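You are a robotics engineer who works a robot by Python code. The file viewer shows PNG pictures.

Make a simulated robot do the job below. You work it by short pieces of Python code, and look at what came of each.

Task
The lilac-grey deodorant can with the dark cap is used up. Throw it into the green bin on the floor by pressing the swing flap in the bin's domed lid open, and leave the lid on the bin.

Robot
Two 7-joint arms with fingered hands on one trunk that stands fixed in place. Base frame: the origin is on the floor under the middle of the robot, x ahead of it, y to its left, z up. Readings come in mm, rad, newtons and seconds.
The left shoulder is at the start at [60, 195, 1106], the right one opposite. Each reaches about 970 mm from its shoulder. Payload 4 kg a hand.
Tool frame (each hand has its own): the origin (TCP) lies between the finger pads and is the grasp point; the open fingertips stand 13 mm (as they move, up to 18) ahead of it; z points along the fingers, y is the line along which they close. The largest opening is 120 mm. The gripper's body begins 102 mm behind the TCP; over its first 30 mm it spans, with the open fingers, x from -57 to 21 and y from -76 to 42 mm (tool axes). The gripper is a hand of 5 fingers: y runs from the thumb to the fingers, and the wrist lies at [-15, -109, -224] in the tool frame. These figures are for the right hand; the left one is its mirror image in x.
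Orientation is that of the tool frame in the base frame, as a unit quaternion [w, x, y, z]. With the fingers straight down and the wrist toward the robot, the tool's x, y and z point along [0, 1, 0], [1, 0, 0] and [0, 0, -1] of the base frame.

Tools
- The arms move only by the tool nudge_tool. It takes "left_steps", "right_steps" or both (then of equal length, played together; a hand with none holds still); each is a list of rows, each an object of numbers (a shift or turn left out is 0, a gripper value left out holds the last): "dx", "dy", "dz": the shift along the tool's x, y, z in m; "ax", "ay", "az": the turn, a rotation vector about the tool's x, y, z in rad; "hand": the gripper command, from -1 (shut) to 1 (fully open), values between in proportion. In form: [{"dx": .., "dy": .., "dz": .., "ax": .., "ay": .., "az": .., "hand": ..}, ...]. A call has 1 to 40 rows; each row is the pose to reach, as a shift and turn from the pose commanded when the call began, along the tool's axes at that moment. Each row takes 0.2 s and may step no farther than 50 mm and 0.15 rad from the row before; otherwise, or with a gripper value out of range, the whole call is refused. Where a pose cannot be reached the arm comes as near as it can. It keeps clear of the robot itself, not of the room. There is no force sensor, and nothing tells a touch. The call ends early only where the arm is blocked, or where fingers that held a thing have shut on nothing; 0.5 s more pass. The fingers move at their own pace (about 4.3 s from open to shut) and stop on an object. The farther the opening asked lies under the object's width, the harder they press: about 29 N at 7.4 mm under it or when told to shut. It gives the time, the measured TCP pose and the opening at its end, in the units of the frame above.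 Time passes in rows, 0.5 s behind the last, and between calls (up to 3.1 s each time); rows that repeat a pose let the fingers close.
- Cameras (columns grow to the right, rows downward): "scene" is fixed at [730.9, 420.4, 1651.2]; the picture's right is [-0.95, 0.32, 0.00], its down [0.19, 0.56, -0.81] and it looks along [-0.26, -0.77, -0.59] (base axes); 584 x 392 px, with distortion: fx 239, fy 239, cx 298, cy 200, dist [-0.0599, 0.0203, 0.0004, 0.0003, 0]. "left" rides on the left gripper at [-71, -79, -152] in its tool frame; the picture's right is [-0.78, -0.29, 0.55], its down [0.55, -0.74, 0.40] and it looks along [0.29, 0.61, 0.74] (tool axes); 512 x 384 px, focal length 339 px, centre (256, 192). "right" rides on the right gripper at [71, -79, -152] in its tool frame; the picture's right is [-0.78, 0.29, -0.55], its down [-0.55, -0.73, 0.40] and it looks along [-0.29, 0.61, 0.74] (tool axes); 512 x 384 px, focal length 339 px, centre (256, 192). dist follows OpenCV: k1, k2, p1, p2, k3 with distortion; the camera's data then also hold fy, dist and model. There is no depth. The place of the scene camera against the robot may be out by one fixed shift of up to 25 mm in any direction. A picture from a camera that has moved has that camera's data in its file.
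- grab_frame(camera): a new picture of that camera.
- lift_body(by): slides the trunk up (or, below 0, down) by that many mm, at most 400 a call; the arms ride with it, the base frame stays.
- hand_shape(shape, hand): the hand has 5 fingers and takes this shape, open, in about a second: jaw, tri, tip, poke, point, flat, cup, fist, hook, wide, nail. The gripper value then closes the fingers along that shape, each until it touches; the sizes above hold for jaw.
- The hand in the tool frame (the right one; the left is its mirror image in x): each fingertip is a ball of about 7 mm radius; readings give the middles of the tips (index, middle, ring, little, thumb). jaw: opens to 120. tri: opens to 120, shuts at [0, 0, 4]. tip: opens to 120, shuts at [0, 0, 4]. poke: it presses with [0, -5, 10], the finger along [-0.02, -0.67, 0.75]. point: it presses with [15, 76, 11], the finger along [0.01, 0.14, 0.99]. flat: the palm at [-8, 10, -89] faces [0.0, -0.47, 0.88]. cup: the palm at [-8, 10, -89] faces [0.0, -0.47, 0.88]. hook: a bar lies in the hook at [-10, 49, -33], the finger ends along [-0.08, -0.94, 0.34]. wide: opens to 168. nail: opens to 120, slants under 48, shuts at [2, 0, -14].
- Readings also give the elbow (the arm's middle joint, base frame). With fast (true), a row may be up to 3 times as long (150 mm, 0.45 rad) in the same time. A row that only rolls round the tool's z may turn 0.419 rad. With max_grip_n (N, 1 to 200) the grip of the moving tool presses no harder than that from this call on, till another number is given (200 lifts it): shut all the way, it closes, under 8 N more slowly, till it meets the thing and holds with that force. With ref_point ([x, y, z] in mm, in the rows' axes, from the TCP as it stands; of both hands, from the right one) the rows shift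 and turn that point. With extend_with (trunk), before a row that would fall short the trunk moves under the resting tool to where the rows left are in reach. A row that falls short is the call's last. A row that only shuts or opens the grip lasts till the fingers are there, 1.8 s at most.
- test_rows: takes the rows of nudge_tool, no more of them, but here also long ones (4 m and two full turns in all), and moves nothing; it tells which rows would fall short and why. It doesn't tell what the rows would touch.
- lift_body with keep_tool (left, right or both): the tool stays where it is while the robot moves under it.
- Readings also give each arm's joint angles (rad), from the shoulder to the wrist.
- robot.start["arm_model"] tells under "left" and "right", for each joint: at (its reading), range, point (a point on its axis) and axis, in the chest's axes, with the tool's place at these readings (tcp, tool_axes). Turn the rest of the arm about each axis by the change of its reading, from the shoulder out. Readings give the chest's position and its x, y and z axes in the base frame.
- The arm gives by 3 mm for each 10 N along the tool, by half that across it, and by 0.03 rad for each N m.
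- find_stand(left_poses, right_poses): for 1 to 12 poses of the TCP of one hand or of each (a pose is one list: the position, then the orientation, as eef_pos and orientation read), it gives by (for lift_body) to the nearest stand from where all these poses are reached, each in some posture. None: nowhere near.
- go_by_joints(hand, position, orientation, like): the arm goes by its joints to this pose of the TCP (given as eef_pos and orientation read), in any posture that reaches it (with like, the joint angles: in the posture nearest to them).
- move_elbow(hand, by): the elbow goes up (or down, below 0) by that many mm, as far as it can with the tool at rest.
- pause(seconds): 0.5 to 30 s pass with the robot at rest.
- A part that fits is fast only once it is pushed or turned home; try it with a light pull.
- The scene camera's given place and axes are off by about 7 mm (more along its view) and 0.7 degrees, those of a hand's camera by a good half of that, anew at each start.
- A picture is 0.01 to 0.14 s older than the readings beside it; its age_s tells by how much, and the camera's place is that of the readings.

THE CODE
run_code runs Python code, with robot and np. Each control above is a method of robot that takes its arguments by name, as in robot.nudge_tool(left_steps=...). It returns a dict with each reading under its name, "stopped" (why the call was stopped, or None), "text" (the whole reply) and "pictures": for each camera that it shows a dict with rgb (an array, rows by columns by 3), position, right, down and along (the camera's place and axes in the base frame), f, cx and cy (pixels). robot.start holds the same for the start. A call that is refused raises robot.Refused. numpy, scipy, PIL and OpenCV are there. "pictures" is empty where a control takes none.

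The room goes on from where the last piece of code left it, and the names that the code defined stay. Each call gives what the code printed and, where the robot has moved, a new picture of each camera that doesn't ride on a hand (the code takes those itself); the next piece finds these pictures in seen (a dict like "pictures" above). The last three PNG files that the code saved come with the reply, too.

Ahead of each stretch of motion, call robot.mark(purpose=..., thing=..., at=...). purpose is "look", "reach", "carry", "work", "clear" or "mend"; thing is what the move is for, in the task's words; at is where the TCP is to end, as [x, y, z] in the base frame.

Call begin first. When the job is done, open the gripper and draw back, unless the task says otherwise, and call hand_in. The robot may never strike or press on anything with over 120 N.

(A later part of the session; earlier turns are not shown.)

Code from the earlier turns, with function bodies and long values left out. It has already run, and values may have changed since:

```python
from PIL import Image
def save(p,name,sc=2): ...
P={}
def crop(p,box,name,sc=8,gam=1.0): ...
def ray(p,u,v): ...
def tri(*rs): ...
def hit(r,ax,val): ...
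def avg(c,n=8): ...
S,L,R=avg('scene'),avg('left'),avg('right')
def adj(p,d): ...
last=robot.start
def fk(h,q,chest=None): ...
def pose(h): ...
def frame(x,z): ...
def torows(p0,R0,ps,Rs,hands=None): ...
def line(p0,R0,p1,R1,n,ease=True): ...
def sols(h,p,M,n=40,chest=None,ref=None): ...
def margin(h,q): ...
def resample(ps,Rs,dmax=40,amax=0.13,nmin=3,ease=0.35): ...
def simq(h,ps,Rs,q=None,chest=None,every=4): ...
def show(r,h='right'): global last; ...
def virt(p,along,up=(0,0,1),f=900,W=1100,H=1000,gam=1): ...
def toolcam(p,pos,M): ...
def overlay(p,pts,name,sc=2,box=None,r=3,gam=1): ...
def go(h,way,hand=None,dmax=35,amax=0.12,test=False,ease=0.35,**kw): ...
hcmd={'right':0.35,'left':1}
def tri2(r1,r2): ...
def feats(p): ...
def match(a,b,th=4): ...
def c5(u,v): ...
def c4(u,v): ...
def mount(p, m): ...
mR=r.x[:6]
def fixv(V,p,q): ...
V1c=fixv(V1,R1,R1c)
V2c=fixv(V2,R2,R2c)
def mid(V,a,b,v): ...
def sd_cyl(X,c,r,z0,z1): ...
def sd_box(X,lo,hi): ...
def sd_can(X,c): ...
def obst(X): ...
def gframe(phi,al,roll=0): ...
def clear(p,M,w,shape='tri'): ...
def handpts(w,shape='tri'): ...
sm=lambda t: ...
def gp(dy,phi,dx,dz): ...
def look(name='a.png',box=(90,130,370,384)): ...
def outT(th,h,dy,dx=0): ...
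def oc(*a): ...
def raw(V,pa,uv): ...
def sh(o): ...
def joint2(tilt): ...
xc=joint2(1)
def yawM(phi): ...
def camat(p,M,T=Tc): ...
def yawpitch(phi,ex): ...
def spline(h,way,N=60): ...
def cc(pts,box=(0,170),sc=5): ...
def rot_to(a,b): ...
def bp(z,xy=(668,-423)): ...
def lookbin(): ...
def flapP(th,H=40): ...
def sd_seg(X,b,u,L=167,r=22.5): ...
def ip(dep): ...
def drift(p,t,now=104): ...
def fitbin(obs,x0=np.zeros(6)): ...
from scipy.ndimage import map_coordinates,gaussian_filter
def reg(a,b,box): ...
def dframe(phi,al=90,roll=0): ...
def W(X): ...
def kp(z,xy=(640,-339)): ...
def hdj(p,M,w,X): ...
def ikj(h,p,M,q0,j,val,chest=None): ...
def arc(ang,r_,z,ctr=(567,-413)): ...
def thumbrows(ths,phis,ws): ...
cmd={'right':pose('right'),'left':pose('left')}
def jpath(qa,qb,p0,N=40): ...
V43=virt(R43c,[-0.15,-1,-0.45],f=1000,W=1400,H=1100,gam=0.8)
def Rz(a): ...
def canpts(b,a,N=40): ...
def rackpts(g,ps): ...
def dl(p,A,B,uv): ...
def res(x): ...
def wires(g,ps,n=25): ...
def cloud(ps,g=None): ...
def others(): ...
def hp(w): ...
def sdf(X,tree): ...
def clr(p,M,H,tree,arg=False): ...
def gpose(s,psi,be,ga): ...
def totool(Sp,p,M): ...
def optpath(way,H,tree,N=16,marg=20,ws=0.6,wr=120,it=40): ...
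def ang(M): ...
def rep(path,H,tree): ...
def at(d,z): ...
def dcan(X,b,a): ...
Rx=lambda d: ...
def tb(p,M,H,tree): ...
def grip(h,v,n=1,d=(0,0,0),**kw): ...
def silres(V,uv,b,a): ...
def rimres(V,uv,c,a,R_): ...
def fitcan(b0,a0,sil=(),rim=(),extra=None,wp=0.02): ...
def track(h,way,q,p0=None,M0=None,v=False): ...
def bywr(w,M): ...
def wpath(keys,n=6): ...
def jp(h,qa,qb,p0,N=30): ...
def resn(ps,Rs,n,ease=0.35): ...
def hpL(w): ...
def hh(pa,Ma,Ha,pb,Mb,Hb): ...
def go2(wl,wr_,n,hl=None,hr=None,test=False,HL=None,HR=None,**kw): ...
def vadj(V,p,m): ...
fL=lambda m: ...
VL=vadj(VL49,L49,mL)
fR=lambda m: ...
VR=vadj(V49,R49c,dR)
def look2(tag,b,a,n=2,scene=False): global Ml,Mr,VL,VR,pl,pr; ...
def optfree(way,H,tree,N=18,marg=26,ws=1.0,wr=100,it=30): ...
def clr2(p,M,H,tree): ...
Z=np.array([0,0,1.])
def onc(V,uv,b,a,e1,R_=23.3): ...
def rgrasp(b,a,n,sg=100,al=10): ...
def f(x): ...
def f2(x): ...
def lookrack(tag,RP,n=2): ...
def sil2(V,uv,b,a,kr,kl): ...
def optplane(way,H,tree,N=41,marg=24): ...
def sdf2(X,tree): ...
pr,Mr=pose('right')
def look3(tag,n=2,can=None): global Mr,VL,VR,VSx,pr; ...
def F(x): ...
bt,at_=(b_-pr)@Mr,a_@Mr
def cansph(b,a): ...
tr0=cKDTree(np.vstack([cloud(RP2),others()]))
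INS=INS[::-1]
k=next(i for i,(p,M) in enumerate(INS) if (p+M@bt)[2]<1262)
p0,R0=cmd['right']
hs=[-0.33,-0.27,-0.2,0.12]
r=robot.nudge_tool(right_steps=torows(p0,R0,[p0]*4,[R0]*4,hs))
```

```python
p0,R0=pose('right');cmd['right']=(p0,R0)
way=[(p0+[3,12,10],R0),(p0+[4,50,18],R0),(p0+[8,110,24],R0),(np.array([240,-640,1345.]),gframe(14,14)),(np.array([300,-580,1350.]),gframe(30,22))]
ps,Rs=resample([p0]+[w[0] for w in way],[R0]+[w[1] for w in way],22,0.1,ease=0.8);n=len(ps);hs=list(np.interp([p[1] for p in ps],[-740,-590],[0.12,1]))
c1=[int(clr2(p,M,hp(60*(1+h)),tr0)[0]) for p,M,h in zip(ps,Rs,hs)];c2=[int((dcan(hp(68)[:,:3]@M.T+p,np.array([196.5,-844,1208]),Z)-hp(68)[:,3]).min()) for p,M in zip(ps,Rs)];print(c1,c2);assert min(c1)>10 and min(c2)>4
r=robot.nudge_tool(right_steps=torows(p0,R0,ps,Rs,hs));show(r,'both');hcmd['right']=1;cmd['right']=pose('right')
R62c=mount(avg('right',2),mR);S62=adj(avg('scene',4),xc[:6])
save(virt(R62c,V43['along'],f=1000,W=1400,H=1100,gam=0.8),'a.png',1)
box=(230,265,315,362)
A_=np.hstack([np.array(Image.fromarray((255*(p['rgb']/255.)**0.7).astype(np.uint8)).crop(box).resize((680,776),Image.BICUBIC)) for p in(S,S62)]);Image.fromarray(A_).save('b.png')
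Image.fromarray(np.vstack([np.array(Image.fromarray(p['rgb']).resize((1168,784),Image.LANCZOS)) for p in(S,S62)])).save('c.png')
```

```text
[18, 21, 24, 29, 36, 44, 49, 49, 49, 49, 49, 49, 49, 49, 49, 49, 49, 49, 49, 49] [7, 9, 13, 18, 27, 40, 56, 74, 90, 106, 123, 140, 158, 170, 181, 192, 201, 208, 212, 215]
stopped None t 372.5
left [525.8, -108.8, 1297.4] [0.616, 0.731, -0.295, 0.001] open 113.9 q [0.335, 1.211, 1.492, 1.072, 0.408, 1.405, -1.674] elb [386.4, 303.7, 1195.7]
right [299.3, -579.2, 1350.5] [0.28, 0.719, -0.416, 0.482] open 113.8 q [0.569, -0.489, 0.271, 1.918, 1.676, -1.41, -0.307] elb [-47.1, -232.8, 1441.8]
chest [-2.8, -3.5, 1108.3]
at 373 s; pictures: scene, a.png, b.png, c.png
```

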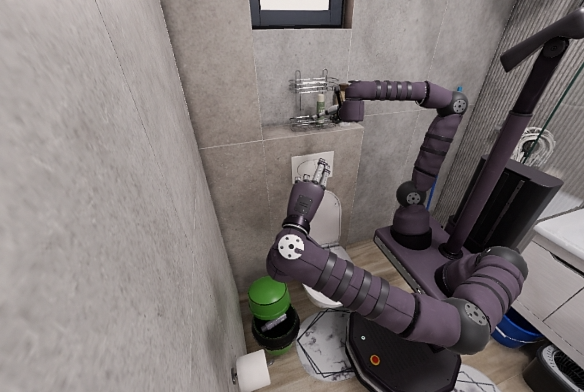

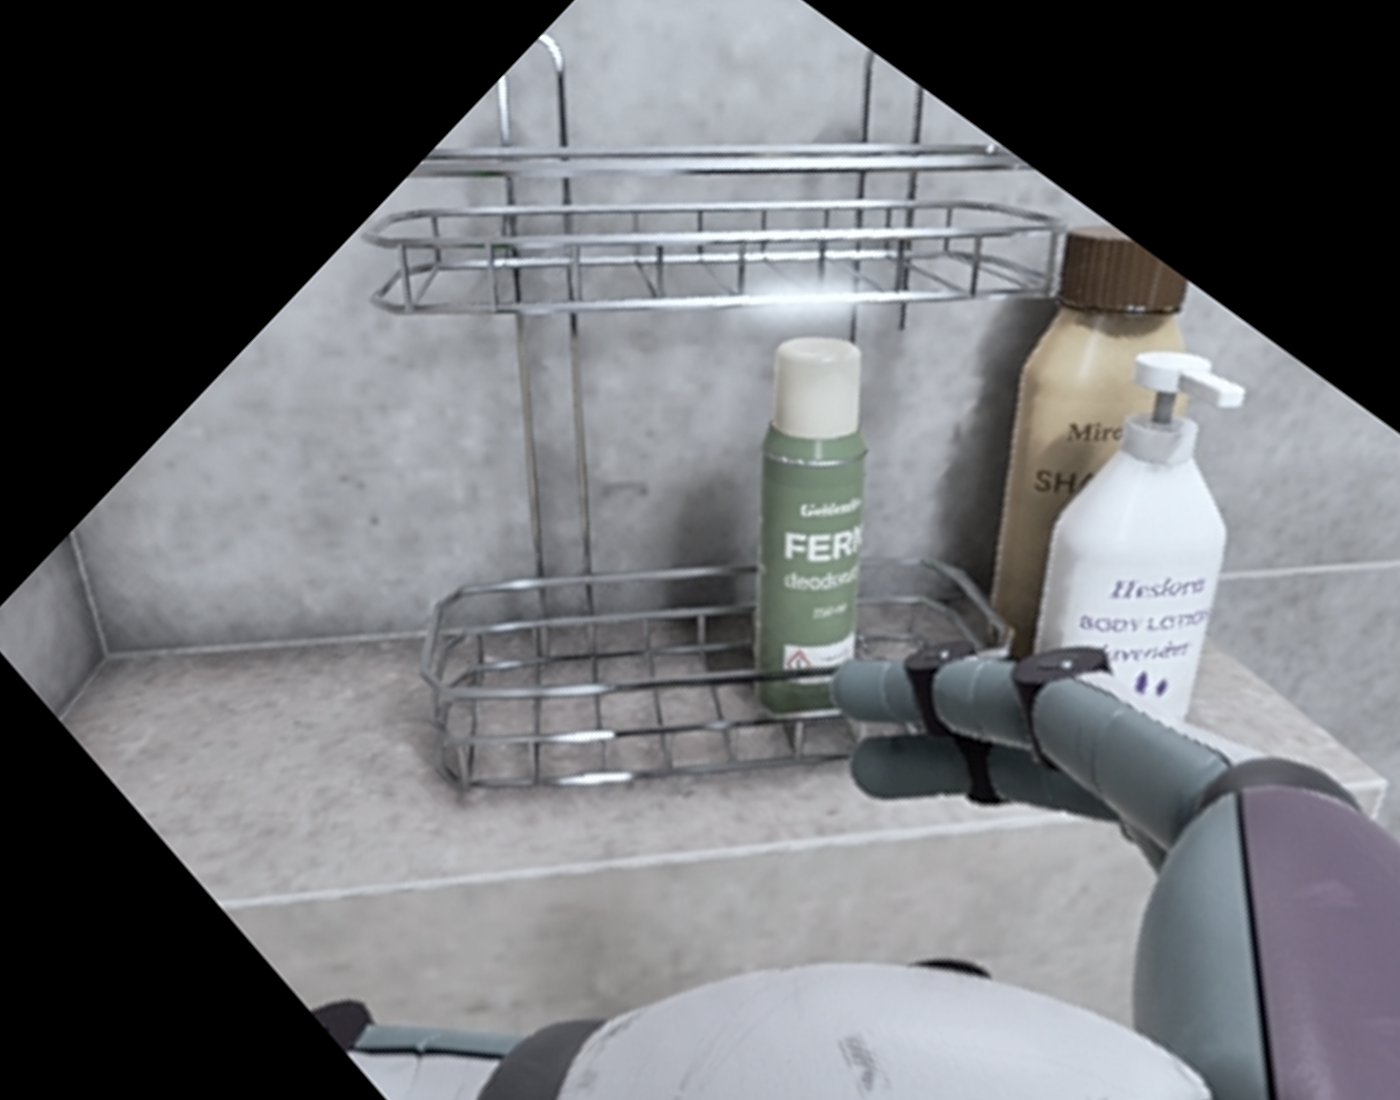

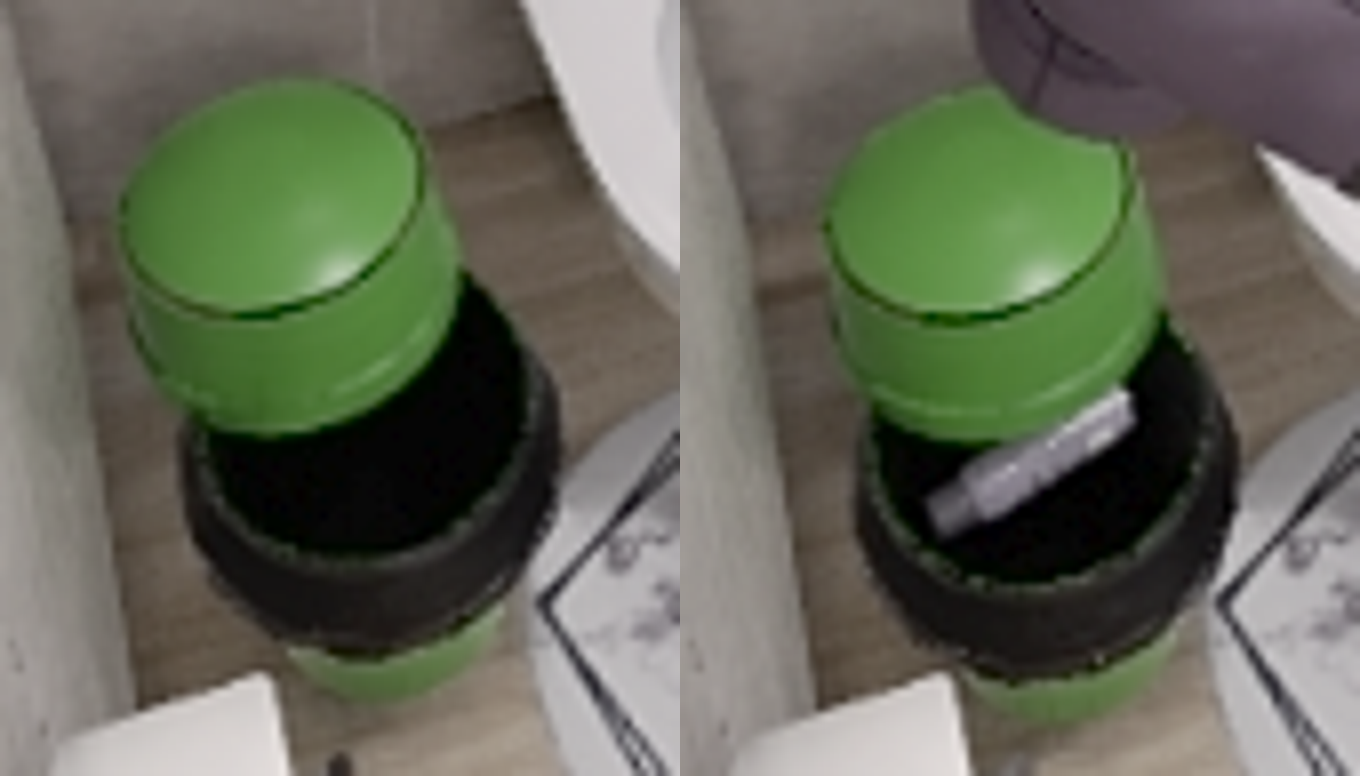

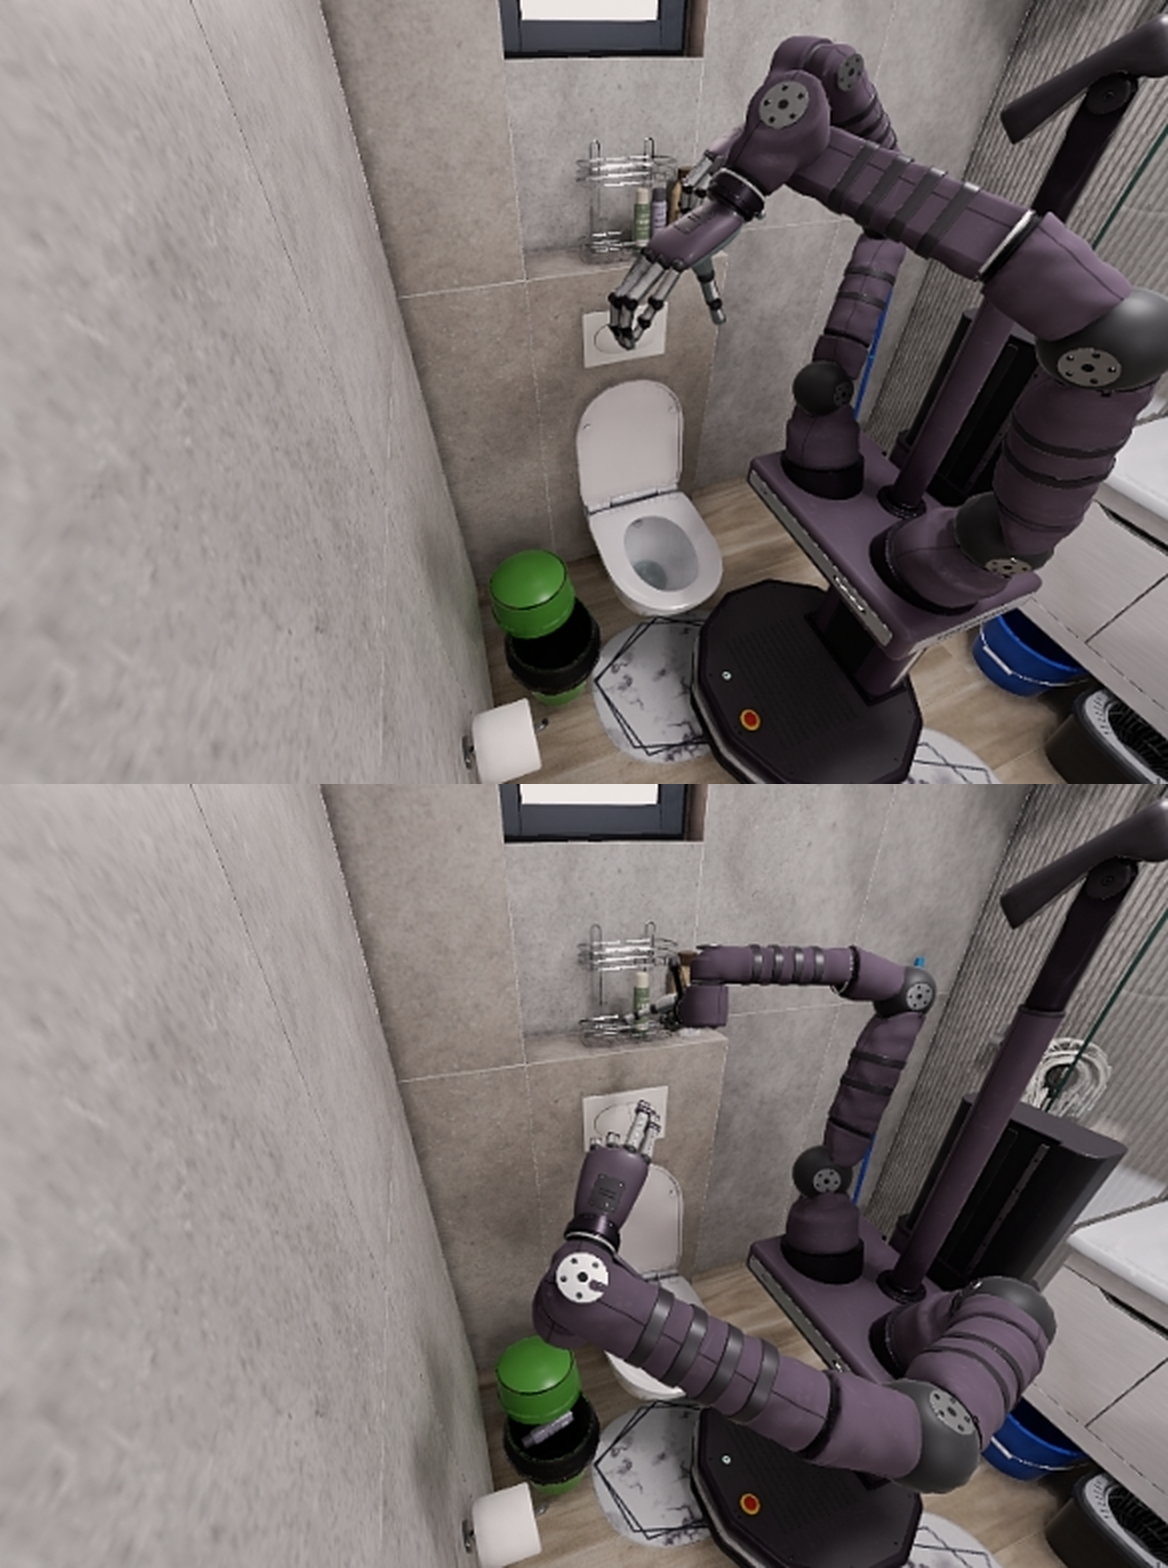

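```python
S0=adj(P['scene'],xc[:6])
for nm,bx,z in[('bin front rim',(262,330,292,345),290),('lid side',(246,296,262,314),390)]:
    best=None
    A0=gaussian_filter(S0['rgb'][...,1].astype(float),0.8);B0=gaussian_filter(S62['rgb'][...,1].astype(float),0.8);vv,uu=np.mgrid[bx[1]:bx[3],bx[0]:bx[2]]
    for du in np.arange(-6,6.1,.25):
        for dv in np.arange(-6,6.1,.25):
            c=np.corrcoef(map_coordinates(B0,[vv+dv,uu+du],order=1).ravel(),A0[vv,uu].ravel())[0,1]
            if best is None or c>best[0]: best=(c,du,dv)
    u,v=(bx[0]+bx[2])/2,(bx[1]+bx[3])/2;print(nm,np.round(best,2),hit(ray(S62,u+best[1],v+best[2]),2,z)-hit(ray(S0,u,v),2,z))
V62=virt(R62c,V43['along'],f=1000,W=1400,H=1100);print('green can top',tri(ray(V62,819,347),ray(VR,642,303)))
```

```text
bin front rim [ 0.98 -0.75  2.5 ] [ 7.2 11.6  0. ]
lid side [0.99 2.75 0.  ] [-15.    4.9   0. ]
green can top (array([ 190.5, -858.7, 1375.6]), [1.1, 1.1])
at 373 s; pictures: none, as the robot has not moved
```

Request:
hand_in()

```text
Handed in.
```

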